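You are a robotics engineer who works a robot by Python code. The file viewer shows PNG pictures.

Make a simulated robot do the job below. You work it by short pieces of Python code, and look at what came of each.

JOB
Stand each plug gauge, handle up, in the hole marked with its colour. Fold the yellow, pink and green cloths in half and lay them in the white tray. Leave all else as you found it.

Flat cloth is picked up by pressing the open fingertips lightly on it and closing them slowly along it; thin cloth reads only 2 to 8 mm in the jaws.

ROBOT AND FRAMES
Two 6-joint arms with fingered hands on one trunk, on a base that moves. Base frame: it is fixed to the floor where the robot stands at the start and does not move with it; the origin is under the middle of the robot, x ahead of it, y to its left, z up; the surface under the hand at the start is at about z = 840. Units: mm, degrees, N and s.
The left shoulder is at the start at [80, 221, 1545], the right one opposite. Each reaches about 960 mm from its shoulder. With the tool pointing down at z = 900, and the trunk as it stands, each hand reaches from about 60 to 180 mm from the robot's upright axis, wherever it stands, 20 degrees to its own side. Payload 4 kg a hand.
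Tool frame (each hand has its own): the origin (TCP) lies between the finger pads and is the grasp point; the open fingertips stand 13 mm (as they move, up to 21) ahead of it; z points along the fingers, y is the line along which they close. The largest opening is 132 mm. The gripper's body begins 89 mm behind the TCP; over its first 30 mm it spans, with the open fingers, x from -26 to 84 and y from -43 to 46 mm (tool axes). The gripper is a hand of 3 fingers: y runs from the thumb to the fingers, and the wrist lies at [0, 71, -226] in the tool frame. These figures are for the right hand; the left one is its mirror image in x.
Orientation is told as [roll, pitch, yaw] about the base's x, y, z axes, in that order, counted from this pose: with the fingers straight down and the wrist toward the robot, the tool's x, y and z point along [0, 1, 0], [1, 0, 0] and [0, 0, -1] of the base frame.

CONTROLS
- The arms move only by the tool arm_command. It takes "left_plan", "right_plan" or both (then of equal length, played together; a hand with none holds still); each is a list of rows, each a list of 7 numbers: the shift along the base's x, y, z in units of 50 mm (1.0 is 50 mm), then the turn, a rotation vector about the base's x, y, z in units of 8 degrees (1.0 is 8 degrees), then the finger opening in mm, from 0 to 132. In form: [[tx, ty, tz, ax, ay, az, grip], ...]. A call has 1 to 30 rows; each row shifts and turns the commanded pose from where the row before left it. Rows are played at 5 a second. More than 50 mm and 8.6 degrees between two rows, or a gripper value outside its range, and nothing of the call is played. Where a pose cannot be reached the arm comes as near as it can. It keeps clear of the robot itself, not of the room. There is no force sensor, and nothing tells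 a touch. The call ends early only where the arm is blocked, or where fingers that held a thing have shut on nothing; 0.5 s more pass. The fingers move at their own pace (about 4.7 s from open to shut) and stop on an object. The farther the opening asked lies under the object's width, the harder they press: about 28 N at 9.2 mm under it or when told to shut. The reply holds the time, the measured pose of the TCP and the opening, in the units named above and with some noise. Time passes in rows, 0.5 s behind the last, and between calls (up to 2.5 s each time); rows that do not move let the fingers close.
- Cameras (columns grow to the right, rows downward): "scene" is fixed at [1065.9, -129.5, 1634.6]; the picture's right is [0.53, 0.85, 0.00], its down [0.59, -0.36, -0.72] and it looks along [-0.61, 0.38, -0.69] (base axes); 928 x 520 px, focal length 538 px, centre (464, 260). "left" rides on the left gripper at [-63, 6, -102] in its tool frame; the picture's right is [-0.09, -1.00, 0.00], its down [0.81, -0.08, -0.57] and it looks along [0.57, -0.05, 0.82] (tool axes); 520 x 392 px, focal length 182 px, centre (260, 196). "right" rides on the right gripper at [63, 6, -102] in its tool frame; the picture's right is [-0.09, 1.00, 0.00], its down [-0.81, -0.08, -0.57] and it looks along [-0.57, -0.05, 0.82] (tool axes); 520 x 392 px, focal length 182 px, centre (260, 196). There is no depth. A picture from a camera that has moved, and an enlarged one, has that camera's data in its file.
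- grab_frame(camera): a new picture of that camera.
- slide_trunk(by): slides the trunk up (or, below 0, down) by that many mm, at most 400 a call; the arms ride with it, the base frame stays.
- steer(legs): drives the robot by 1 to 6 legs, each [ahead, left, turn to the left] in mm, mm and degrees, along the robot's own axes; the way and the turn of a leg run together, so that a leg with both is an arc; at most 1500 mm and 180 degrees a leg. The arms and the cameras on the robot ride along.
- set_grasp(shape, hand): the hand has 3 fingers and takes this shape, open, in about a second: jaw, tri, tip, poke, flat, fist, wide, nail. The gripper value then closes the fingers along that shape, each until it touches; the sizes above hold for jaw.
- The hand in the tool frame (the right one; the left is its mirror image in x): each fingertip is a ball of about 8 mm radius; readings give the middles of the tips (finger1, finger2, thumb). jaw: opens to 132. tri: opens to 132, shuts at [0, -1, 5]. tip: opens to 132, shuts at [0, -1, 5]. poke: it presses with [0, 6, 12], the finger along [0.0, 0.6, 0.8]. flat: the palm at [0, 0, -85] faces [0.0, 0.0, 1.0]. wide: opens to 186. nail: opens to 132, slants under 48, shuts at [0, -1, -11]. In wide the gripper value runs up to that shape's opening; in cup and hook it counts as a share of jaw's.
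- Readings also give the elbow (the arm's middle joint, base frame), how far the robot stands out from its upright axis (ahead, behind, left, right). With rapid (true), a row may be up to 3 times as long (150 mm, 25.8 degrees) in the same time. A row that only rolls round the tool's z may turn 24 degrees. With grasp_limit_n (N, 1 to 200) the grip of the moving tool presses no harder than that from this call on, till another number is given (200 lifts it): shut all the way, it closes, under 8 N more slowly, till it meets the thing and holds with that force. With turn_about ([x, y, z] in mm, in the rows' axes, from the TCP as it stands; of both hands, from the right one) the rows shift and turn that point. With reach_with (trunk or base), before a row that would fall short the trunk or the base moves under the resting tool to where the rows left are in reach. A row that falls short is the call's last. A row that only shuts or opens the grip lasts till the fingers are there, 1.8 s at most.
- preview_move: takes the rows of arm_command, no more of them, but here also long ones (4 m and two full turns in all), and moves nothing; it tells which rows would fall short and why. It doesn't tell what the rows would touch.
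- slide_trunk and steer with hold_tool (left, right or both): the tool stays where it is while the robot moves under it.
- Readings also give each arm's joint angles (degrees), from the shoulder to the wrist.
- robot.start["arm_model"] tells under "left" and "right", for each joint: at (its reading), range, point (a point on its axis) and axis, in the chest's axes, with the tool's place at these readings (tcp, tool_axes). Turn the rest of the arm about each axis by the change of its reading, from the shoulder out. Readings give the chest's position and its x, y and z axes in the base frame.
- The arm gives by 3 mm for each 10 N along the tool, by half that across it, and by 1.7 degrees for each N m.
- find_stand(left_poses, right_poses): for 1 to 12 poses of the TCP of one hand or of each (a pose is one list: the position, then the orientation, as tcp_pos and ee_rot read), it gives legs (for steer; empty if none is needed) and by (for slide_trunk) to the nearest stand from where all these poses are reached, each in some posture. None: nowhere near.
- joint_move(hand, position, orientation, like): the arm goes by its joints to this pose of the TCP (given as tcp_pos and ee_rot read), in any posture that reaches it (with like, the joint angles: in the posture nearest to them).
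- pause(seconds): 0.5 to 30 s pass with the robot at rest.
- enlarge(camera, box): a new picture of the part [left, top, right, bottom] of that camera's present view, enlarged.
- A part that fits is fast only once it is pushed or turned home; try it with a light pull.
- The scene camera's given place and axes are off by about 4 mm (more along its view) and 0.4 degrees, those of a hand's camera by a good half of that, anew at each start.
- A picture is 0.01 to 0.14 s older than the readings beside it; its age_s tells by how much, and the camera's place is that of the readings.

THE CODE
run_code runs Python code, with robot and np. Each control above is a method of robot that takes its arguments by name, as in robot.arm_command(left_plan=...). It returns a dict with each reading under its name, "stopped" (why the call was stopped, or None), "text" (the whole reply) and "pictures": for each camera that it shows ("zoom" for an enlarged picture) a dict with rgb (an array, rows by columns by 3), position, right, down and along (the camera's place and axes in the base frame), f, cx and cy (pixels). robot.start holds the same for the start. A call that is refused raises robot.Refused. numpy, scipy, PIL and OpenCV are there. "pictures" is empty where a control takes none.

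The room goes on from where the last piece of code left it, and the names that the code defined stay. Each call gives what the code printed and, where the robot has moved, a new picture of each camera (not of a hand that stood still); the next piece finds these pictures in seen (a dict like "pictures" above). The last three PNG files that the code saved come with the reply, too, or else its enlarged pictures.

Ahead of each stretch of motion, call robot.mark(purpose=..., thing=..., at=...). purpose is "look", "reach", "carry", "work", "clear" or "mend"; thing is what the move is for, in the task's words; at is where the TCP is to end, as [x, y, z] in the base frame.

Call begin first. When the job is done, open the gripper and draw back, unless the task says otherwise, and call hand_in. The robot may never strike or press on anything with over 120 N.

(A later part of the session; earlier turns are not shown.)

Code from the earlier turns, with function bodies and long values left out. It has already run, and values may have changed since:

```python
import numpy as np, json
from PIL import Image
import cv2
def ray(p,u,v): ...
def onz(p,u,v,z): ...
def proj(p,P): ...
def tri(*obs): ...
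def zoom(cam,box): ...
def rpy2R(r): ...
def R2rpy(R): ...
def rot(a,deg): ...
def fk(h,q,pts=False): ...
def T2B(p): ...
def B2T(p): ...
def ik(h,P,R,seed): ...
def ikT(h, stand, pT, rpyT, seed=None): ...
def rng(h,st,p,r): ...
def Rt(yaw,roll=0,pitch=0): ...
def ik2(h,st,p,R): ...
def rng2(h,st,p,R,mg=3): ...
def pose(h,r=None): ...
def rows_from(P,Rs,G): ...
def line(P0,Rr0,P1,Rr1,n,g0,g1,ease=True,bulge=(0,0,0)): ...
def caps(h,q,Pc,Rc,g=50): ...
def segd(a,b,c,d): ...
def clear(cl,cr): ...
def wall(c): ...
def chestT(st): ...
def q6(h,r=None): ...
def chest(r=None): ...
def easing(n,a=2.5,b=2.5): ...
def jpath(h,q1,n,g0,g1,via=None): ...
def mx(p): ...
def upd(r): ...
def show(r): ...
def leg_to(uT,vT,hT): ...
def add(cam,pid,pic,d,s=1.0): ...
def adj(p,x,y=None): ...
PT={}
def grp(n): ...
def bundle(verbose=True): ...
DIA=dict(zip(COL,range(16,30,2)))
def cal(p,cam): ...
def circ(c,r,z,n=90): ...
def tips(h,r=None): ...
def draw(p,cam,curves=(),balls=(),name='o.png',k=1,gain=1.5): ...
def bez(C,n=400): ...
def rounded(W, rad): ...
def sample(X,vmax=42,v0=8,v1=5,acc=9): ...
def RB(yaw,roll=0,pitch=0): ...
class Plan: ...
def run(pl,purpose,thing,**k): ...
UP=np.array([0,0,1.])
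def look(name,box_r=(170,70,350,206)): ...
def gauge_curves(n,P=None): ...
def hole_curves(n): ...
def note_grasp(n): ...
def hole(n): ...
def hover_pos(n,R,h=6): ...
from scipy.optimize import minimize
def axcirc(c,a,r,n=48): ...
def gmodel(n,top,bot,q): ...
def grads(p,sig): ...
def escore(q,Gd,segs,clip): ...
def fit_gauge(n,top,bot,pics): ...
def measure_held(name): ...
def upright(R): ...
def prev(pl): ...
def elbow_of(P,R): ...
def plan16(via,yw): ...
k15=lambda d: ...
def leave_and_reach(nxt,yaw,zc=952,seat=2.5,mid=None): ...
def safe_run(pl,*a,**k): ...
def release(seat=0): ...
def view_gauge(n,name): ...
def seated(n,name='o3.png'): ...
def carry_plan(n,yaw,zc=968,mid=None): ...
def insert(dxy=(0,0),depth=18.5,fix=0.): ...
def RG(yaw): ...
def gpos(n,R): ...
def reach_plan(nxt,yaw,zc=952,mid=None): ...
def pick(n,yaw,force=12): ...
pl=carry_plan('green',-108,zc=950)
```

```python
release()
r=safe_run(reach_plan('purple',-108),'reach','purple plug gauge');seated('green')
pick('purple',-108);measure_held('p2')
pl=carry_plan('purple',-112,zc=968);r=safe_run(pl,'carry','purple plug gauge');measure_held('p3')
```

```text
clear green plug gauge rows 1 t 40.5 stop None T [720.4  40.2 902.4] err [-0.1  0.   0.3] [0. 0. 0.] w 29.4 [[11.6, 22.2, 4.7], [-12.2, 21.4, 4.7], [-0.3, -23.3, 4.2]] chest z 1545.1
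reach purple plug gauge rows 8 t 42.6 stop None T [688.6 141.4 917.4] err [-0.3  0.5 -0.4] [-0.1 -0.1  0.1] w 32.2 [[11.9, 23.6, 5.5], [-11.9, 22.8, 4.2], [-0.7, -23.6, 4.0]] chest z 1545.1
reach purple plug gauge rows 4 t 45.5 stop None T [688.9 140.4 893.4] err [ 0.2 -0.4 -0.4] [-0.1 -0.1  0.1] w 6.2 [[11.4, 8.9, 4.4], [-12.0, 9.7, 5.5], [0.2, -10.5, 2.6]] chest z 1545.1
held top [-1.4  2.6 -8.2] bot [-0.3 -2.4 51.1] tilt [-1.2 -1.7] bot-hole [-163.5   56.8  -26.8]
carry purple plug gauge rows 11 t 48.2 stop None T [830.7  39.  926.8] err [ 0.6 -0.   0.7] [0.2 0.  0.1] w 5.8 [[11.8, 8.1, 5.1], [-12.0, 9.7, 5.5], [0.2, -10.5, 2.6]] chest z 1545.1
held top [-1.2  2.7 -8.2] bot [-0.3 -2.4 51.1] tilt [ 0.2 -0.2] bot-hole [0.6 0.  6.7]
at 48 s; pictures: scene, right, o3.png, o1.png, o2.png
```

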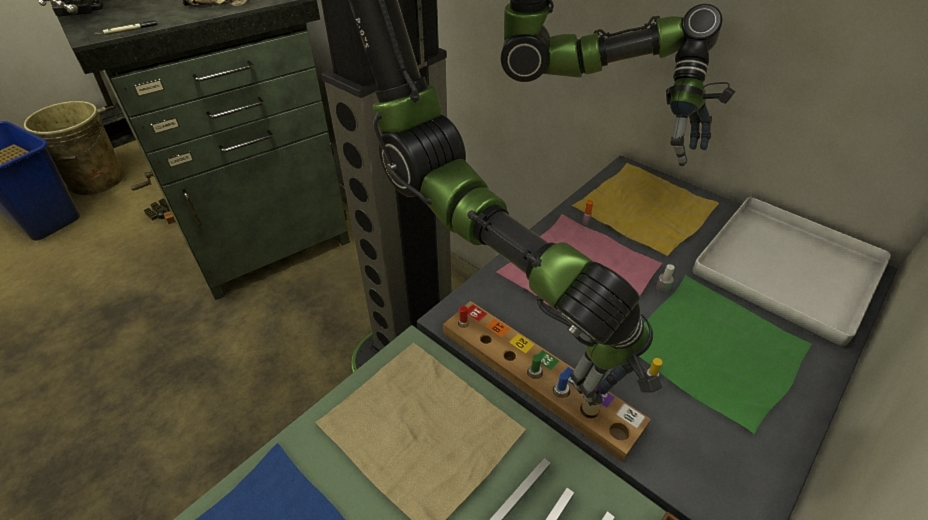

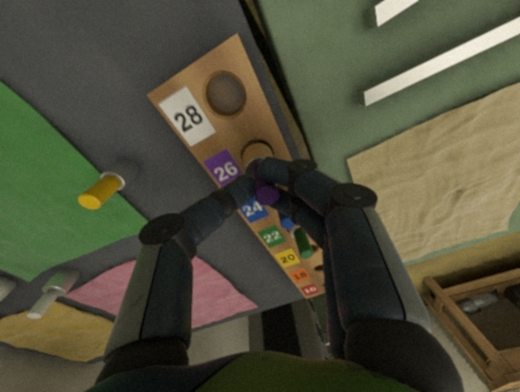

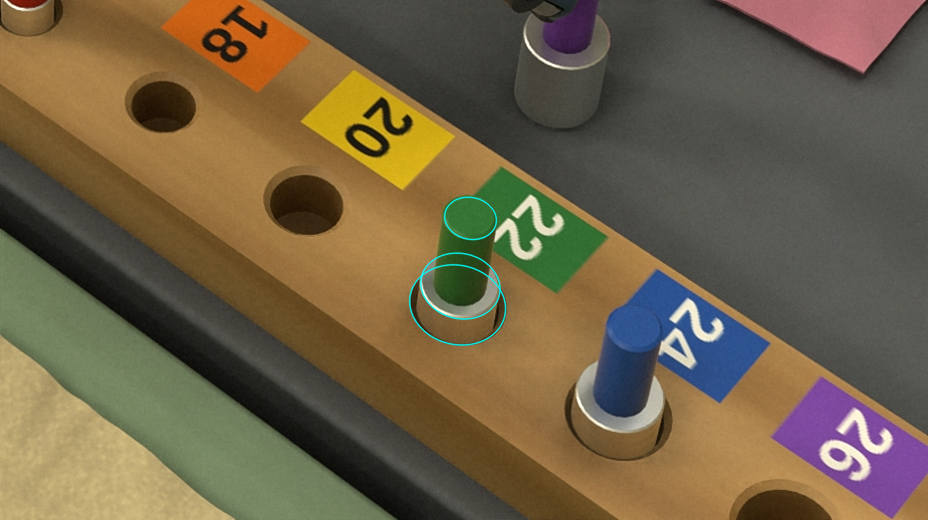

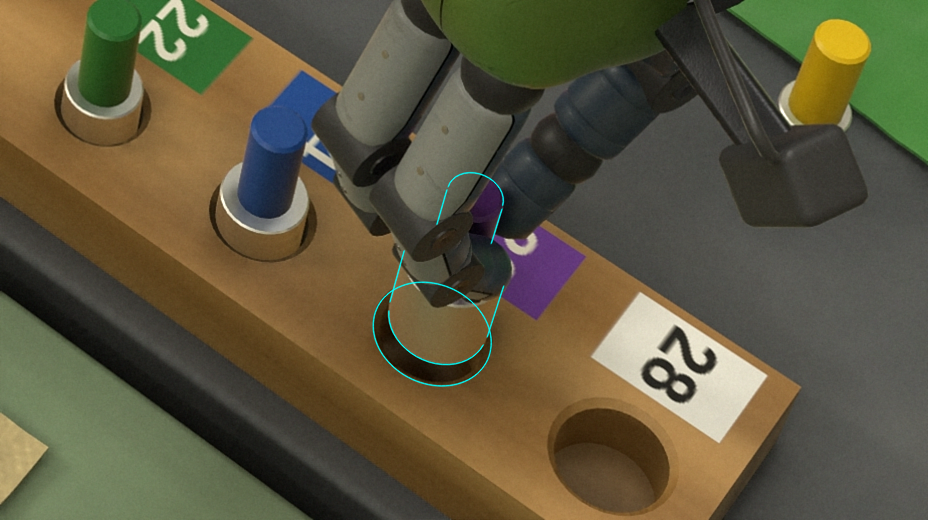

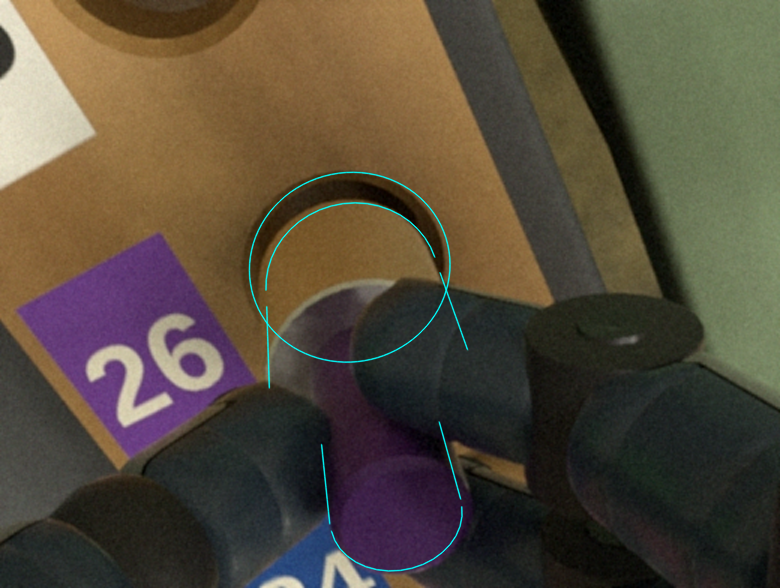

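```python
insert(dxy=(0,.3))
```

```text
carry purple plug gauge rows 5 t 49.6 stop None T [830.3  39.9 901.3] err [ 0.   0.4 -0.3] [ 0. -0.  0.] w 5.5 [[11.8, 8.1, 5.1], [-12.0, 9.7, 5.5], [0.2, -10.5, 2.6]] chest z 1545.1
at 50 s; pictures: scene, right, o2.png
```

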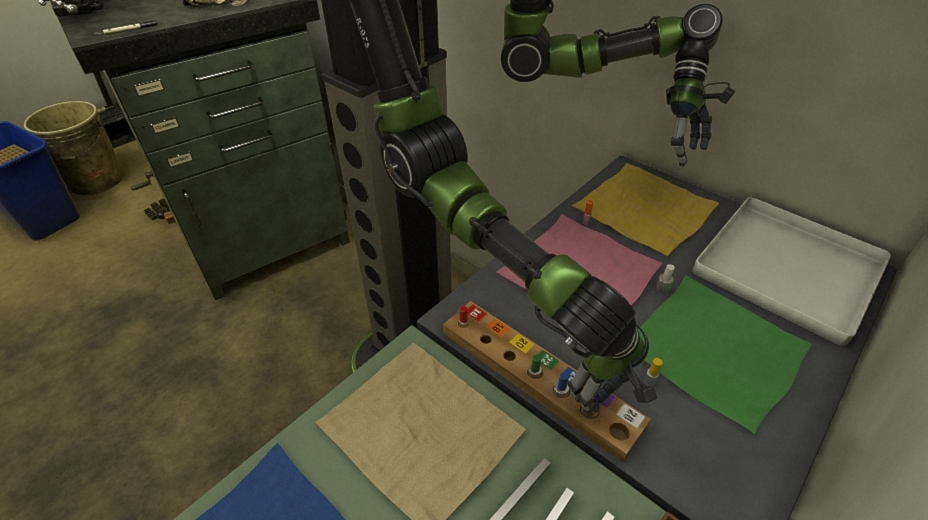

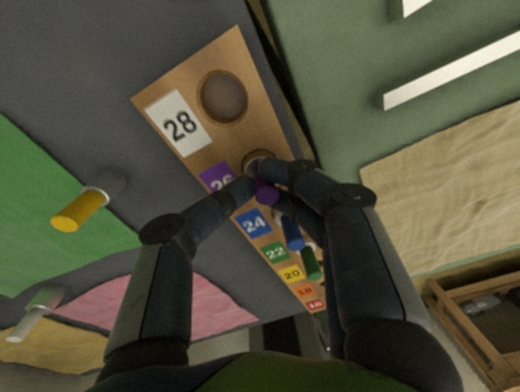

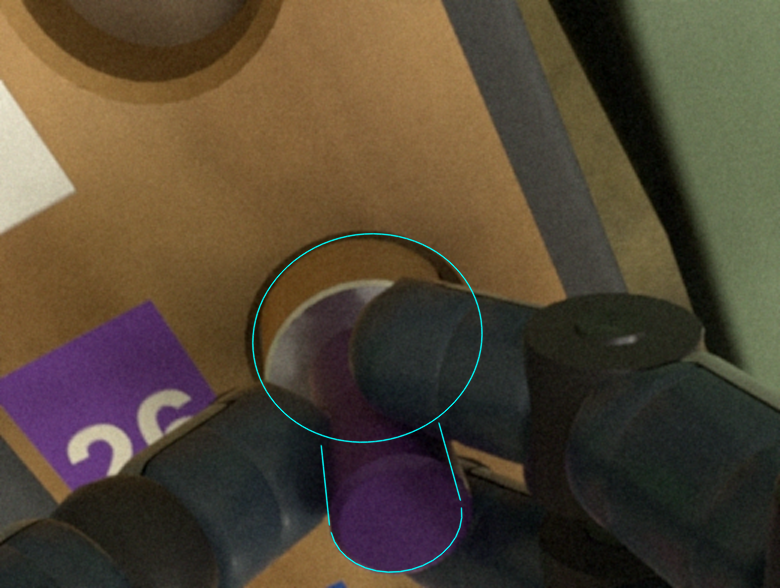

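```python
def RG(yaw): return RB(yaw)@rot([1,0,0],-4.3)
release()
r=safe_run(reach_plan('yellow',-116),'reach','yellow plug gauge');seated('purple')
pick('yellow',-116);measure_held('y2')
pl=carry_plan('yellow',-104,zc=970);r=safe_run(pl,'carry','yellow plug gauge');measure_held('y3')
```

```text
clear purple plug gauge rows 1 t 50.8 stop None T [830.   40.1 901.5] err [-0.4  0.1  0.2] [0. 0. 0.] w 29.2 [[12.2, 22.4, 5.8], [-11.7, 22.4, 5.0], [0.6, -22.4, 3.8]] chest z 1545.1
reach yellow plug gauge rows 9 t 53.1 stop None T [872.3 172.  917.8] err [0.  0.4 0. ] [-0.2  0.2 -0. ] w 30.1 [[12.1, 23.6, 5.2], [-11.9, 24.1, 5.4], [-0.1, -24.5, 5.2]] chest z 1545.1
reach yellow plug gauge rows 4 t 56.5 stop None T [871.8 170.8 894. ] err [-0.1 -0.9  0.2] [-0.1  0.1 -0. ] w 3.7 [[12.2, 13.2, 5.7], [-12.4, 10.2, 4.9], [-0.2, -8.6, 3.8]] chest z 1545.1
held top [ 0.6  4.7 -7.4] bot [ 0.3 -1.2 51.8] tilt [ 0.1 -1.3] bot-hole [158.1 183.8 -26.8]
carry yellow plug gauge rows 13 t 59.7 stop None T [666.5  42.2 926.8] err [ 0.3 -0.3  0.1] [-0.  -0.3 -0.1] w 3.0 [[12.4, 11.4, 5.5], [-11.9, 8.7, 5.1], [-0.2, -8.6, 3.8]] chest z 1545.1
held top [-0.4  4.8 -7.4] bot [ 0.9 -1.3 51.8] tilt [-1.8 -0.3] bot-hole [ 1.1 -0.1  6.1]
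at 60 s; pictures: scene, right, o3.png, o1.png, o2.png
```

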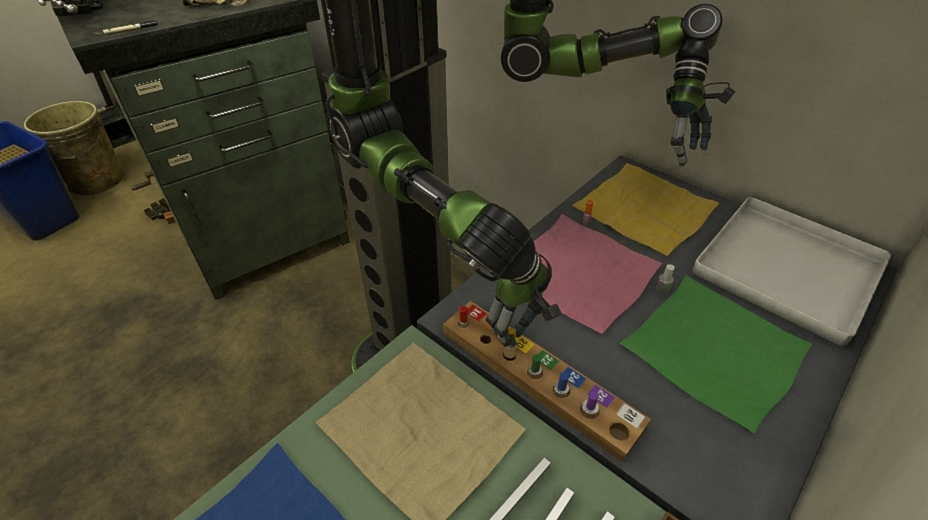

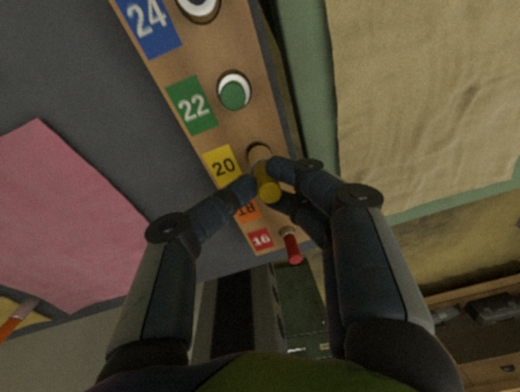

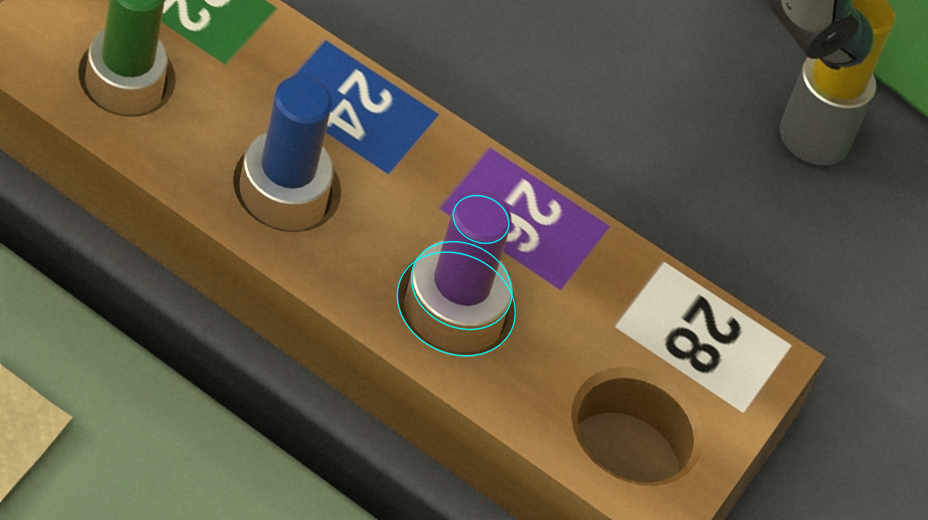

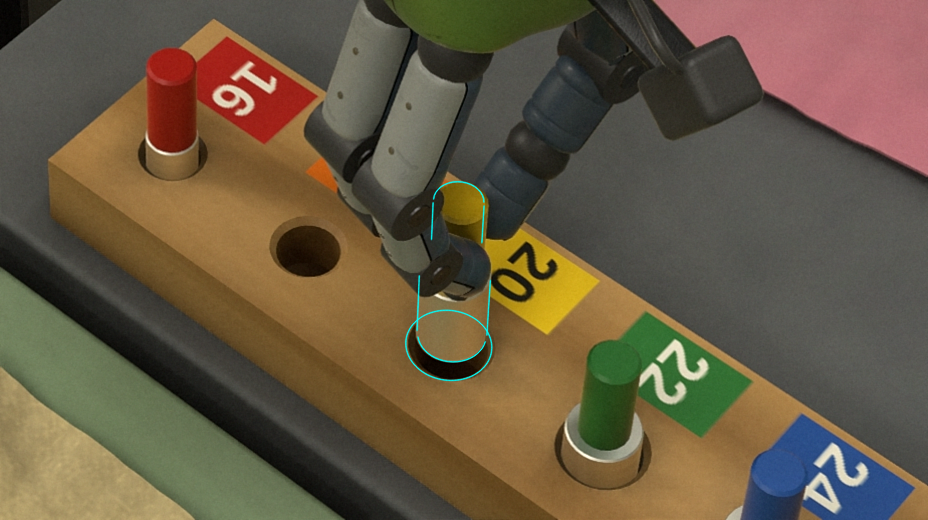

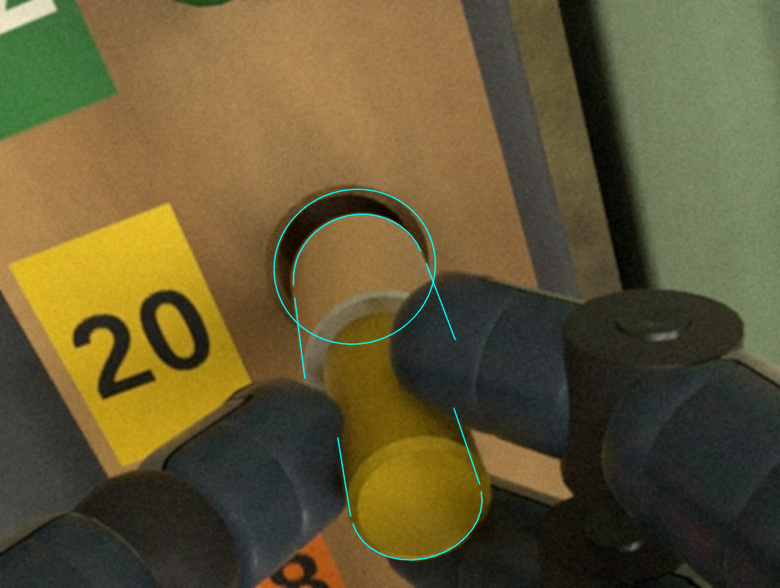

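```python
insert(dxy=(.2,.3),fix=.6)
pl=reach_plan('orange',-92);print(pl.check(),prev(pl))
ql=q6('left');Pc,Rc=chest()
print([clear(caps('left',ql,Pc,Rc,60),caps('right',q,Pc,Rc,30)) for q in pl.Q[-6:]])
q,e=ik('right',Rc.T@(gpos('orange',RG(-92))+UP*60-Pc),Rc.T@RG(-92),pl.Q[-1]);print(q,clear(caps('left',ql,Pc,Rc,60),caps('right',q,Pc,Rc,30)))
```

```text
carry yellow plug gauge rows 5 t 61.3 stop None T [666.1  43.4 902.7] err [-0.7  0.4  0.5] [ 0.2  0.  -0. ] w 3.0 [[12.4, 11.4, 5.5], [-11.9, 8.7, 5.1], [-0.2, -8.6, 3.8]] chest z 1545.1
{'n': 16, 'err': np.float64(0.0), 'margin': array([ 49.5,  53.6,  36.2, 129.7,  21.3,  25.7]), 'step': array([41.8,  1.3]), 'dq': array([7.8, 3.7, 4.4, 2. , 3.6, 5.5])} every row is in reach
[(140, 'thumb', 'palm'), (107, 'elb', 'palm'), (83, 'elb', 'palm'), (67, 'elb', 'wrist'), (67, 'elb', 'wrist'), (68, 'elb', 'wrist')]
[-57.5   6.2  91.3  18.5 -66.9 147.4] (67, 'elb', 'palm')
at 61 s; pictures: scene, right, o2.png
```

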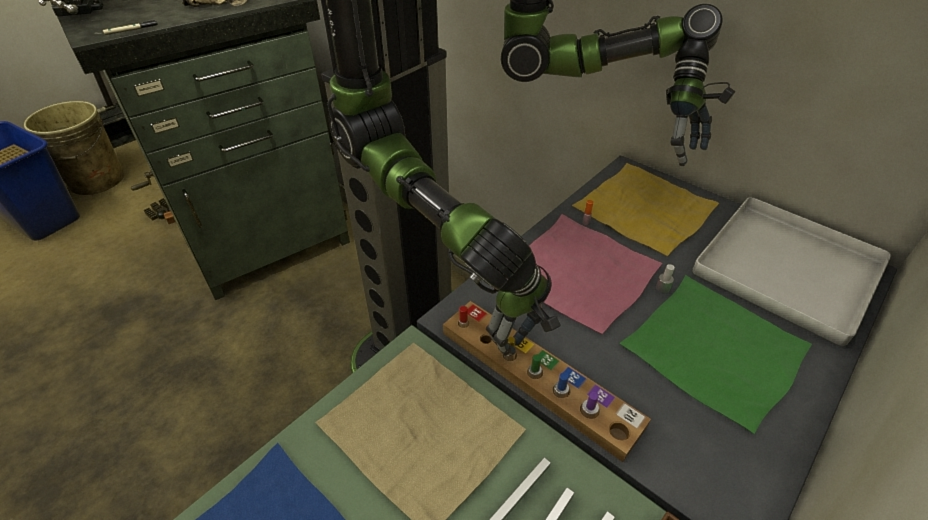

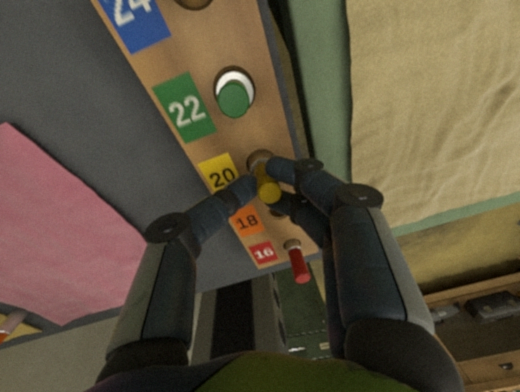

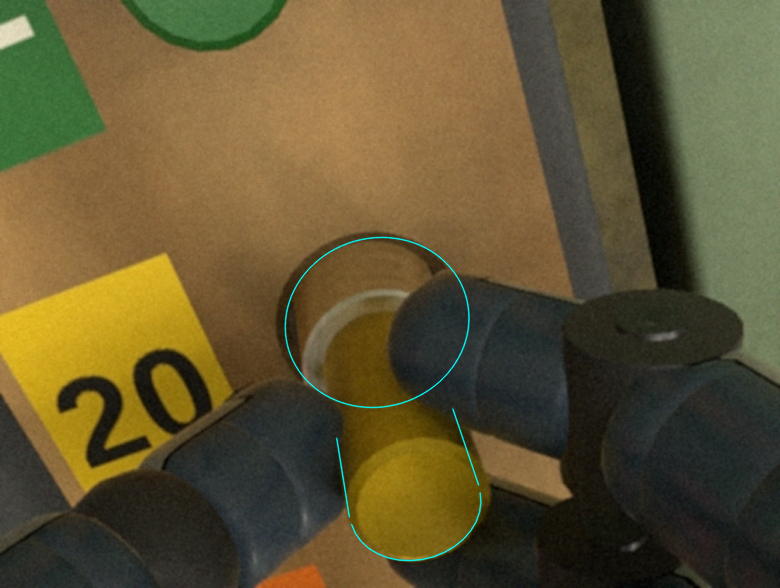

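```python
release()
r=safe_run(reach_plan('orange',-92),'reach','orange plug gauge');view_gauge('orange','or1');seated('yellow')
```

```text
clear yellow plug gauge rows 1 t 62.6 stop None T [666.9  43.5 902.3] err [ 0.7  0.4 -0.4] [-0.   0.1 -0. ] w 29.2 [[11.6, 22.7, 5.0], [-12.4, 21.5, 4.4], [-0.2, -23.4, 4.7]] chest z 1545.1
reach orange plug gauge rows 16 t 66.3 stop None T [557.1 468.9 917.9] err [-0.8 -0.   0.1] [-0.3 -0.2  0. ] w 32.0 [[12.5, 23.5, 5.1], [-12.1, 23.7, 5.2], [0.2, -25.5, 4.1]] chest z 1545.1
at 66 s; pictures: scene, right, o1.png, o2.png, o3.png
```

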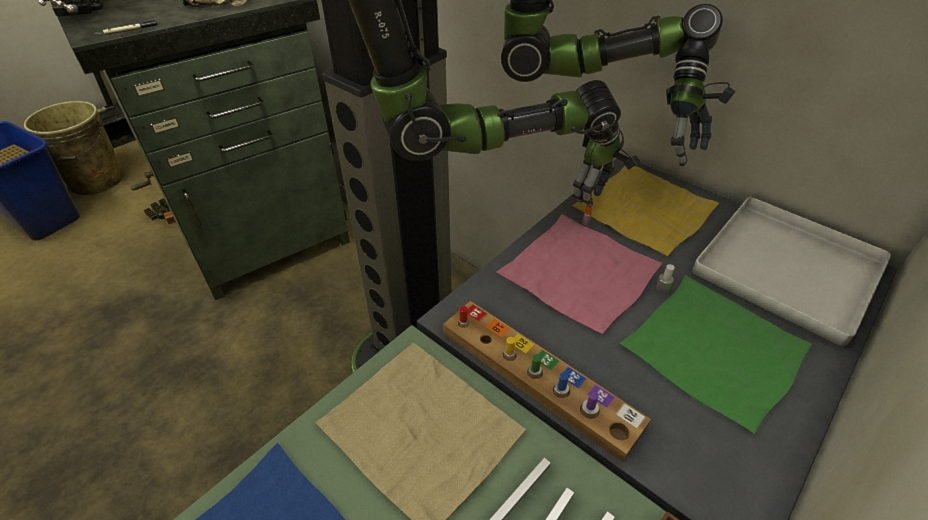

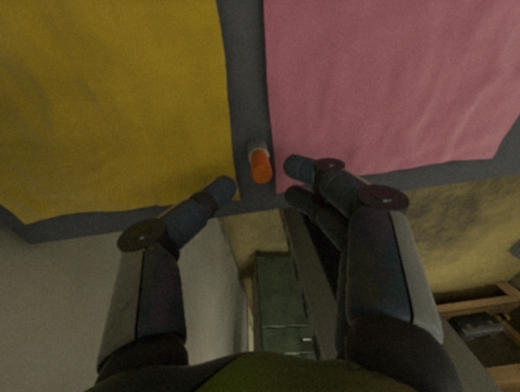

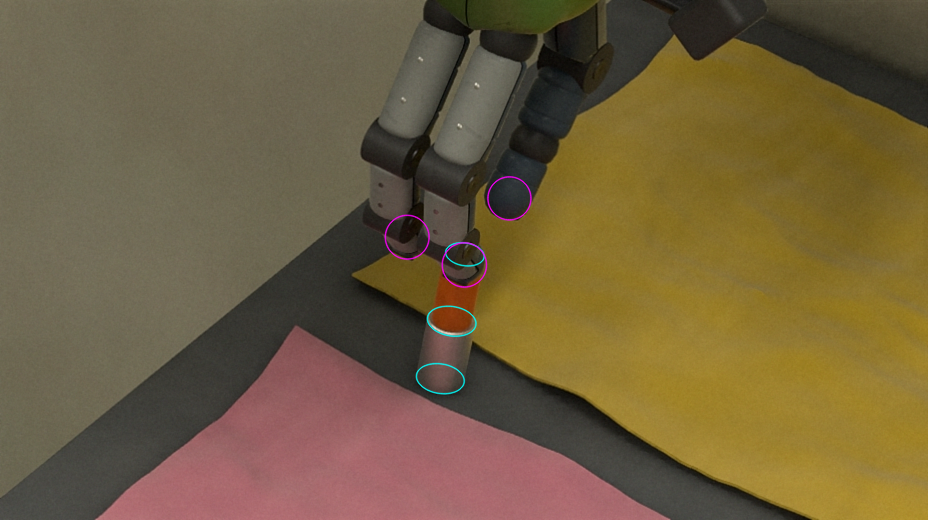

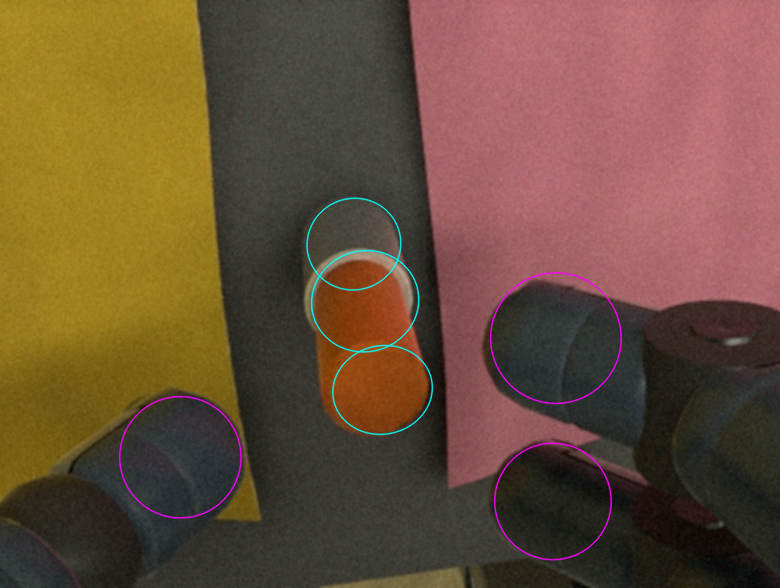

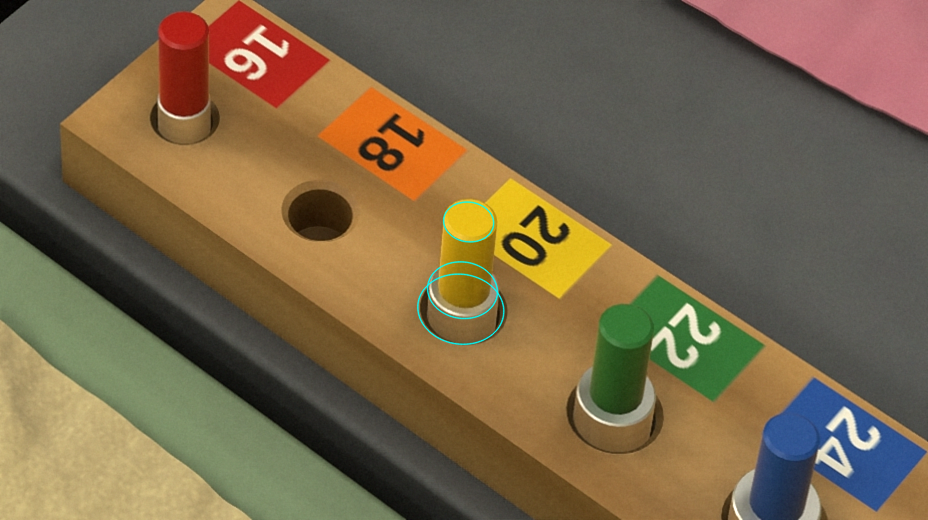

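```python
PT['orange']=PT['orange']+T2B([0,.9,0])
pick('orange',-92);measure_held('or2')
pl=carry_plan('orange',-96,zc=950);print(pl.check());r=safe_run(pl,'carry','orange plug gauge');measure_held('or3')
```

```text
reach orange plug gauge rows 4 t 69.1 stop None T [557.6 469.5 893.5] err [-0.2 -0.2 -0.3] [-0.1  0.3 -0. ] w 5.8 [[11.4, 12.2, 4.3], [-12.2, 9.6, 4.2], [-0.4, -8.2, 3.5]] chest z 1545.1
held top [ 0.6  4.8 -7.9] bot [ 0.  -0.3 51.4] tilt [ 0.9 -0.4] bot-hole [-177.2  392.4  -26.7]
{'n': 17, 'err': np.float64(0.0), 'margin': array([ 49.6,  47.7,  31.8, 128.7,  16.7,  26.1]), 'step': array([37.4,  0.4]), 'dq': array([8. , 4.1, 5.9, 2. , 4.3, 6.4])}
carry orange plug gauge rows 17 t 73.2 stop None T [612.1  42.3 926.2] err [ 0.4 -0.6 -0. ] [ 0.4 -0.1  0. ] w 5.3 [[11.4, 12.2, 4.3], [-12.6, 8.7, 5.1], [-0.4, -8.2, 3.5]] chest z 1545.1
held top [ 0.3  4.9 -7.9] bot [ 1.6 -1.9 51.2] tilt [-1.5 -2.3] bot-hole [1.7 1.6 6. ]
at 73 s; pictures: scene, right, o1.png, o2.png
```

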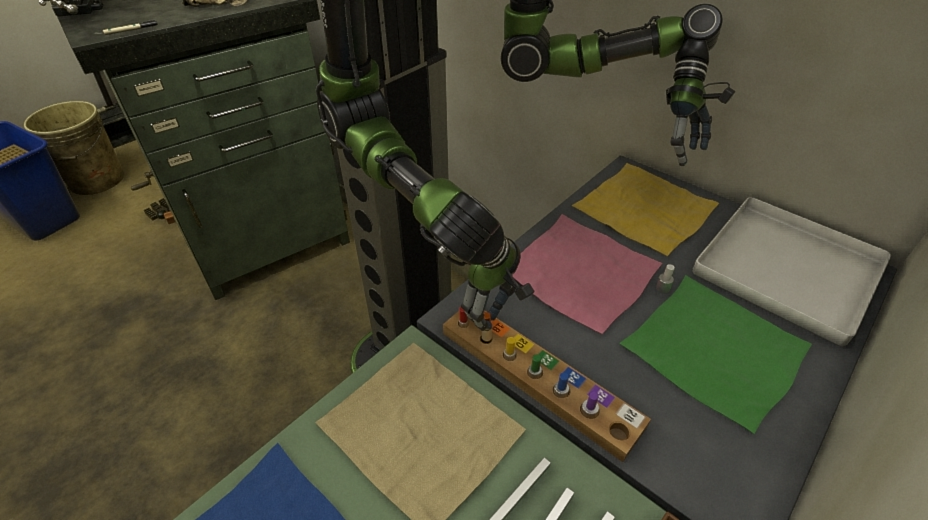

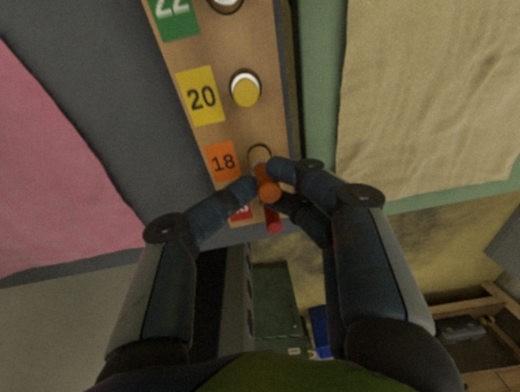

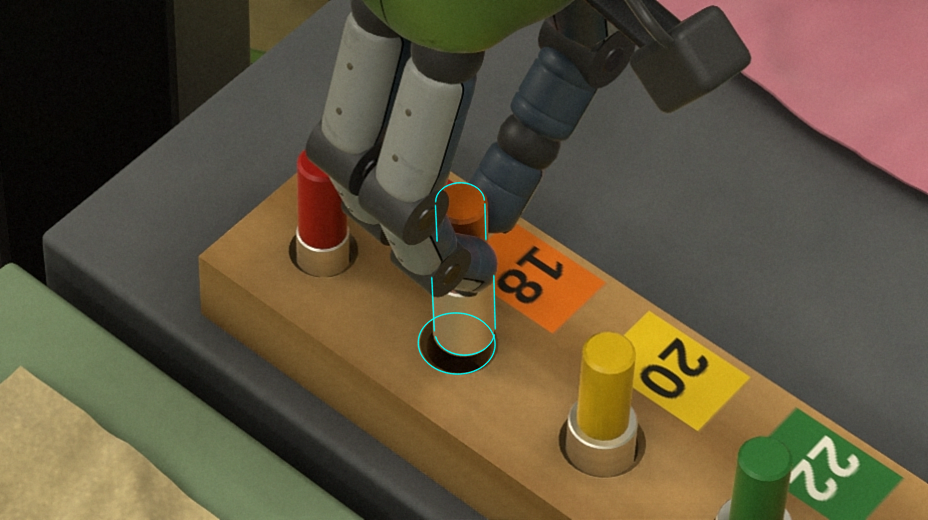

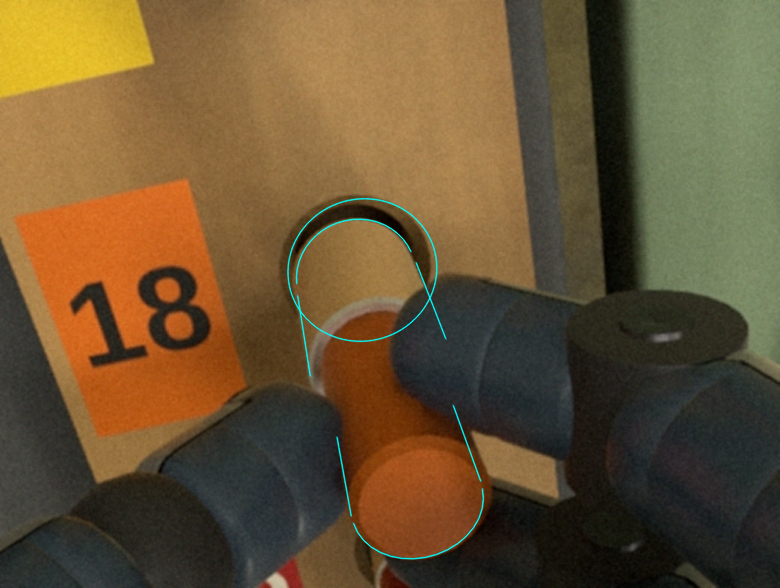

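```python
insert(dxy=(.2,.6),fix=.8)
```

```text
carry orange plug gauge rows 5 t 74.8 stop None T [611.8  42.9 902.1] err [-0.1 -0.2  0.4] [ 0. -0. -0.] w 5.3 [[11.4, 12.2, 4.3], [-12.6, 8.7, 5.1], [-0.4, -8.2, 3.5]] chest z 1545.1
at 75 s; pictures: scene, right, o2.png
```

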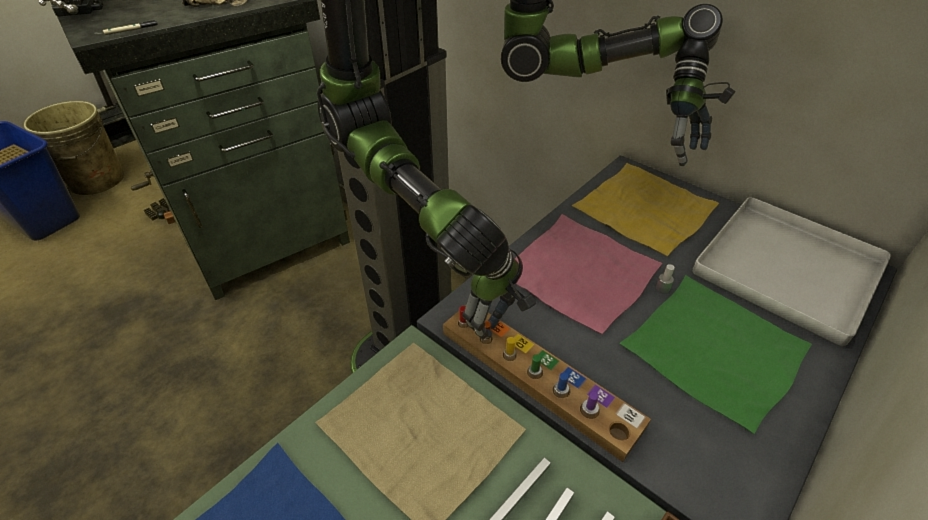

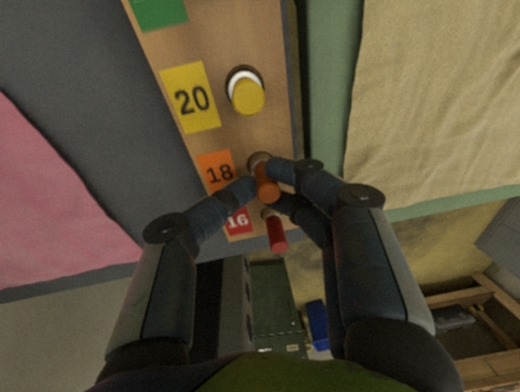

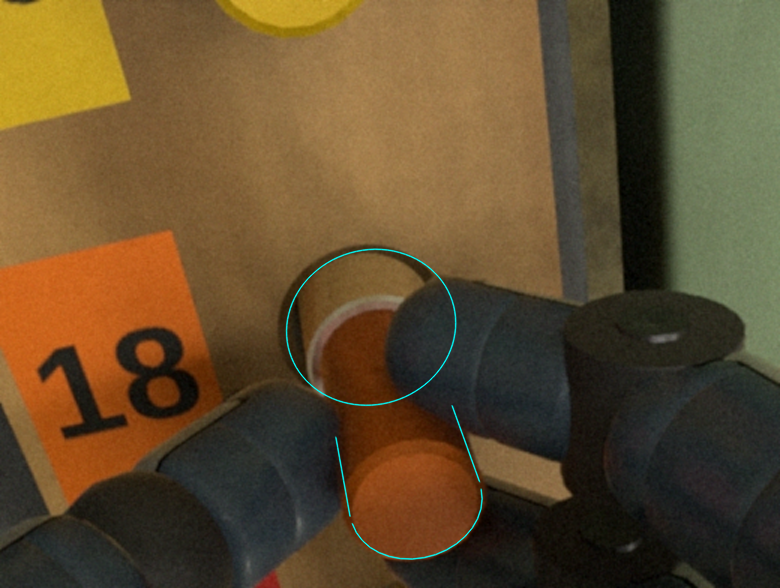

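```python
release()
pl=reach_plan('white',-114);print(pl.check())
r=safe_run(pl,'reach','white plug gauge');view_gauge('white','w1');seated('orange')
```

```text
clear orange plug gauge rows 1 t 76.8 stop None T [611.5  43.2 901.6] err [-0.3  0.2 -0.5] [-0.   0.   0.1] w 28.1 [[11.9, 22.7, 4.6], [-12.8, 21.6, 5.9], [0.0, -22.8, 3.8]] chest z 1545.1
{'n': 15, 'err': np.float64(0.0), 'margin': array([ 74. ,  51.1,  35.1, 129.9,  16.1,  30.3]), 'step': array([41.4,  2.1]), 'dq': array([6.7, 5.1, 6.9, 2. , 4.8, 7.4])}
reach white plug gauge rows 15 t 81.0 stop None T [787.5 392.6 917.5] err [ 0.4 -0.3 -0.3] [-0.3  0.1  0.2] w 31.3 [[11.8, 24.2, 4.3], [-12.0, 23.6, 5.4], [0.5, -25.4, 5.2]] chest z 1545.1
at 81 s; pictures: scene, right, o1.png, o2.png, o3.png
```

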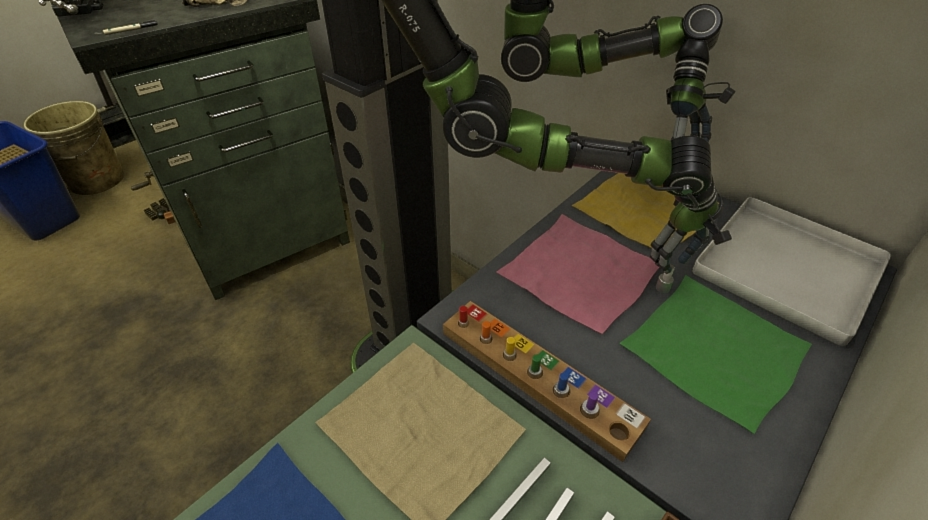

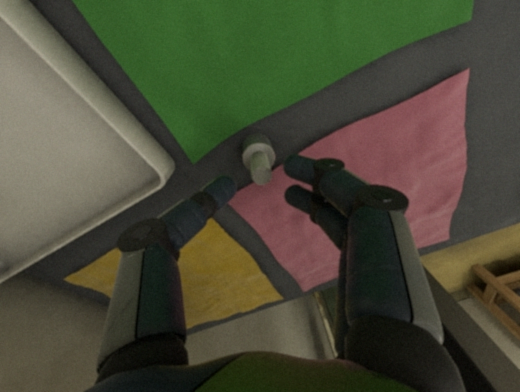

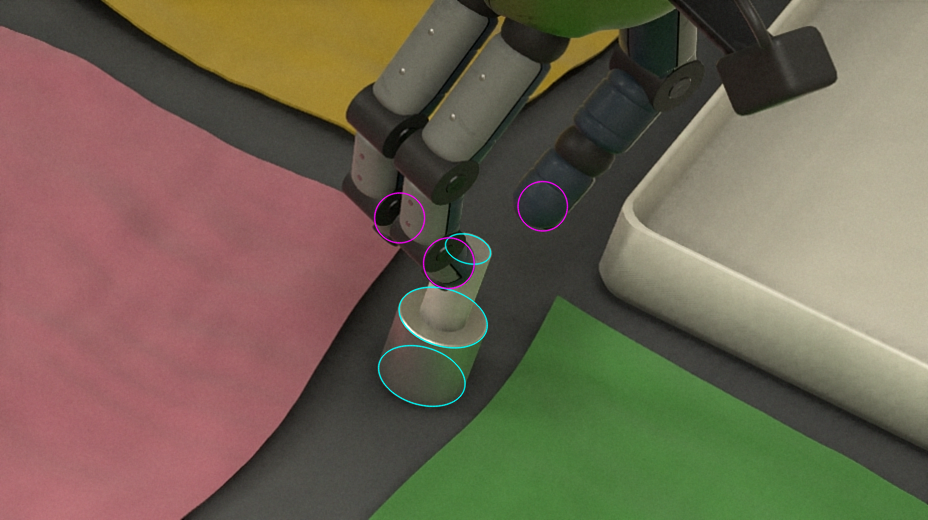

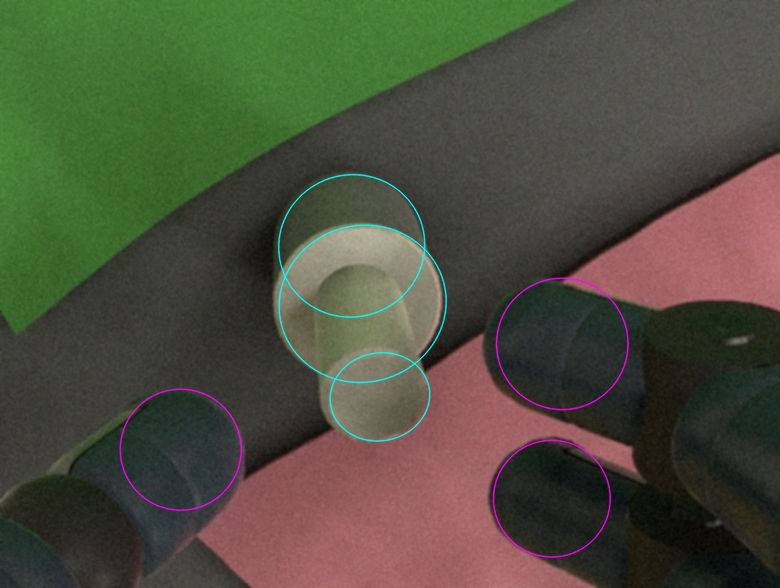

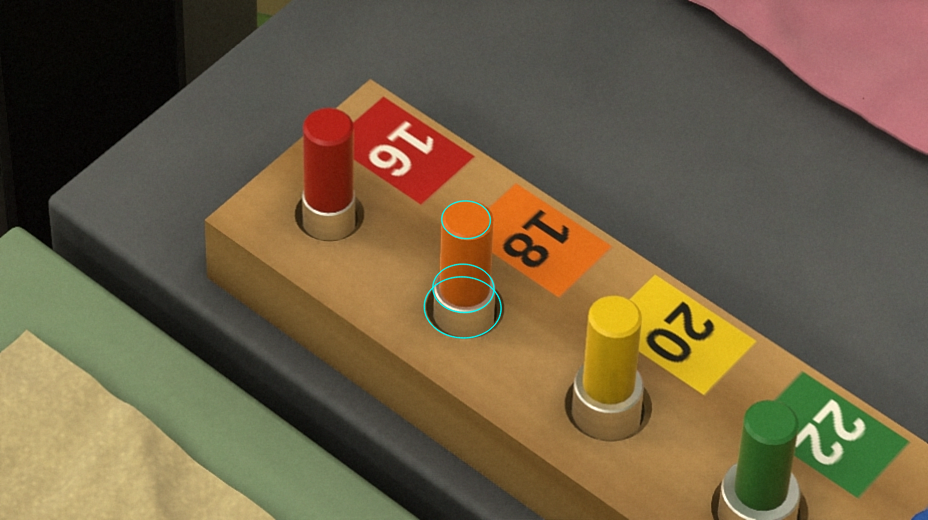

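```python
pick('white',-114,force=14);measure_held('w2')
pl=carry_plan('white',-116,zc=952);print(pl.check());r=safe_run(pl,'carry','white plug gauge');measure_held('w3')
```

```text
reach white plug gauge rows 4 t 83.6 stop None T [787.5 392.5 893.8] err [ 0.4 -0.4  0. ] [ 0.   0.  -0.4] w 6.0 [[11.4, 10.3, 5.1], [-11.5, 8.7, 4.1], [0.2, -9.5, 4.3]] chest z 1545.1
held top [-0.1  4.1 -7.7] bot [-0.8 -2.3 51.5] tilt [ 0.4 -2. ] bot-hole [-195.1  309.8  -26.8]
{'n': 15, 'err': np.float64(0.0), 'margin': array([ 74. ,  83.6,  54.5, 131.5,  36.7,  30.6]), 'step': array([38.5,  0.3]), 'dq': array([4.3, 1.6, 5.6, 1.5, 4.4, 3.8])}
carry white plug gauge rows 15 t 87.7 stop None T [883.8  40.4 926.6] err [ 0.2 -0.5  0.1] [ 0.2 -0.2  0.1] w 3.9 [[12.0, 12.0, 5.6], [-11.4, 3.2, 2.3], [0.4, -7.2, 1.3]] chest z 1545.1
held top [ 5.1  6.  -7.4] bot [ 0.6 -0.1 51.8] tilt [ 3.5 -0.5] bot-hole [ 1.4 -2.7  6.1]
at 88 s; pictures: scene, right, o1.png, o2.png
```

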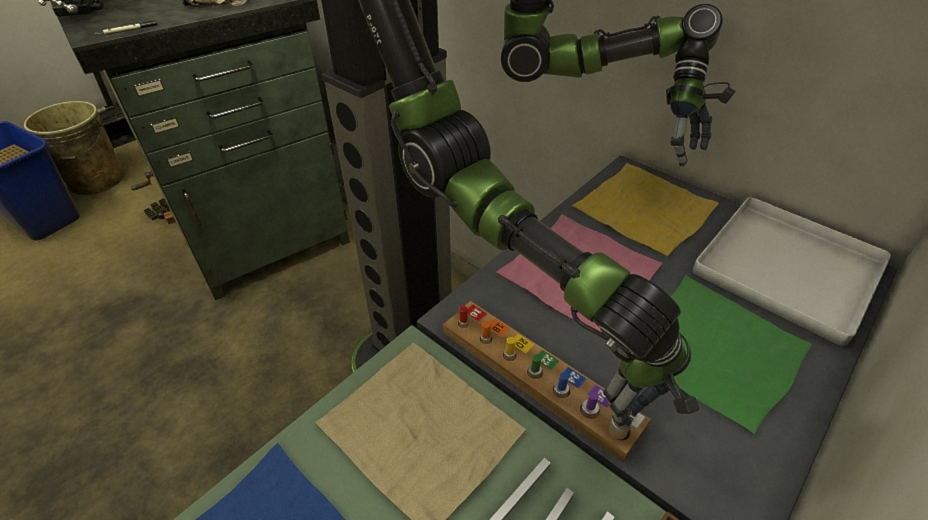

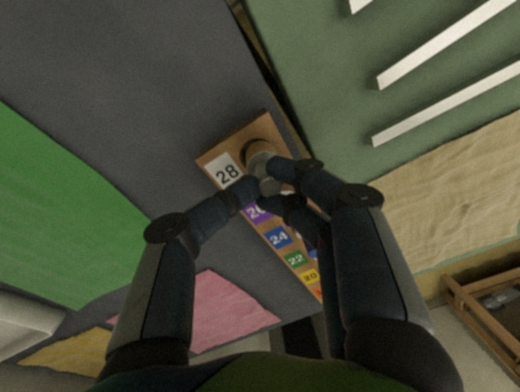

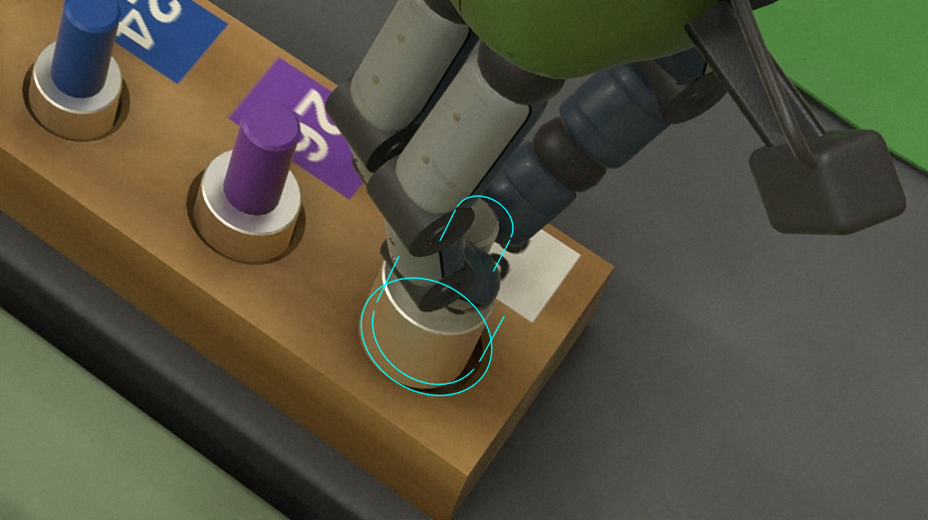

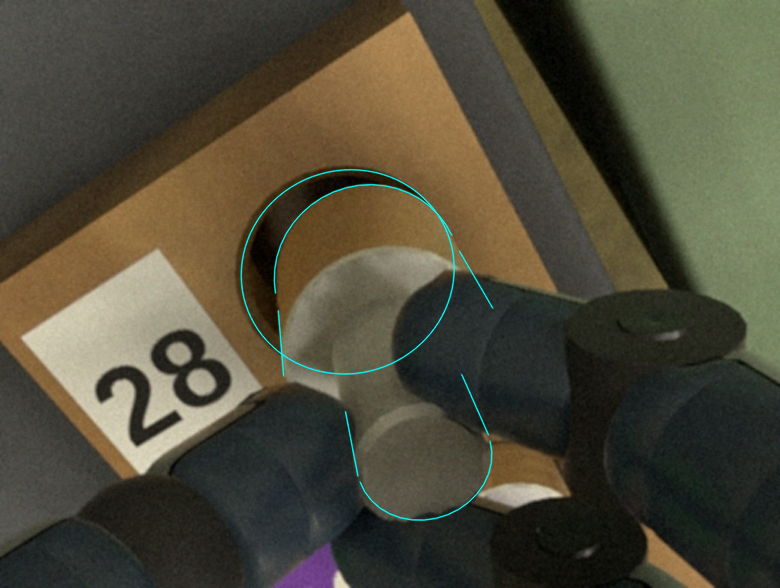

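```python
def gmodel2(n,top,bot,q):
    segs=gmodel(n,top,bot,q);a=(top-bot)/np.linalg.norm(top-bot);r=DIA[n]/2;v=q['position']-bot;v/=np.linalg.norm(v);s=np.cross(a,v);s/=np.linalg.norm(s);w=np.cross(s,a)
    t=np.radians(np.linspace(-100,100,26))[:,None];segs.append(bot+a*27.6+(r-.1)*(np.cos(t)*w+np.sin(t)*s))
    t=np.radians(np.linspace(-90,90,14))[:,None];segs.append(bot+a*59.5+6.6*(np.cos(t)*w+np.sin(t)*s))
    return segs
P,R=pose('right');zs,zr=look('w4',(200,110,330,208));pics=[(zs,'scene'),(zr,'right')];qs=[cal(p,c) for p,c in pics]
top0=P+R@np.array([2,5.5,-7.6]);bot0=P+R@np.array([0,0,51.6]);res=[]
GS={sig:[grads(p,sig) for p,c in pics] for sig in(3,1.3)}
for dz in(0,-2,-4,-6):
  for dx,dy in[(0,0),(-2,0),(0,-2),(-2,-2)]:
    x=np.array([dx,dy,dx,dy,dz],float)
    for sig in(3,1.3):
        f=lambda x:-sum(escore(q,G,gmodel2('white',top0+[x[0],x[1],x[4]],bot0+[x[2],x[3],x[4]],q),.35/sig) for q,G in zip(qs,GS[sig]))
        o=minimize(f,x,method='Nelder-Mead',options=dict(initial_simplex=x+np.vstack([np.zeros(5),np.eye(5)*sig/3]),xatol=.03,fatol=.02));x=o.x
    res.append((o.fun,x))
res.sort(key=lambda t:t[0])
for a,x in res[:6]:print(round(a,1),x)
x=res[0][1];top,bot=top0+[x[0],x[1],x[4]],bot0+[x[2],x[3],x[4]];a=(top-bot)/59.5
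print(R.T@(top-P),R.T@(bot-P),np.degrees(a[:2]),bot-hole('white'))
draw(zs,'scene',gmodel2('white',top,bot,qs[0]),(),'o1.png');draw(zr,'right',gmodel2('white',top,bot,qs[1])+hole_curves('white'),(),'o2.png',k=1.5)
Image.fromarray(np.clip(cv2.resize(zs['rgb'][160:420,310:570],None,fx=3,fy=3,interpolation=cv2.INTER_CUBIC)*1.7,0,255).astype(np.uint8)).save('o3.png')
```

```text
-104.8 [-1.7  0.7 -2.1 -0.2 -7.4]
-104.8 [-1.7  0.6 -2.1 -0.2 -7.4]
-104.8 [-1.7  0.7 -2.1 -0.2 -7.4]
-104.8 [-1.7  0.7 -2.1 -0.2 -7.4]
-104.6 [-1.5  0.5 -2.4  0.1 -7.4]
-104.6 [-1.5  0.5 -2.4  0.1 -7.4]
[ 0.1  4.3 -0.3] [-2.2 -0.3 59. ] [1.6 1.3] [-1.3 -2.9 -1.1]
at 88 s; pictures: o1.png, o2.png, o3.png
```

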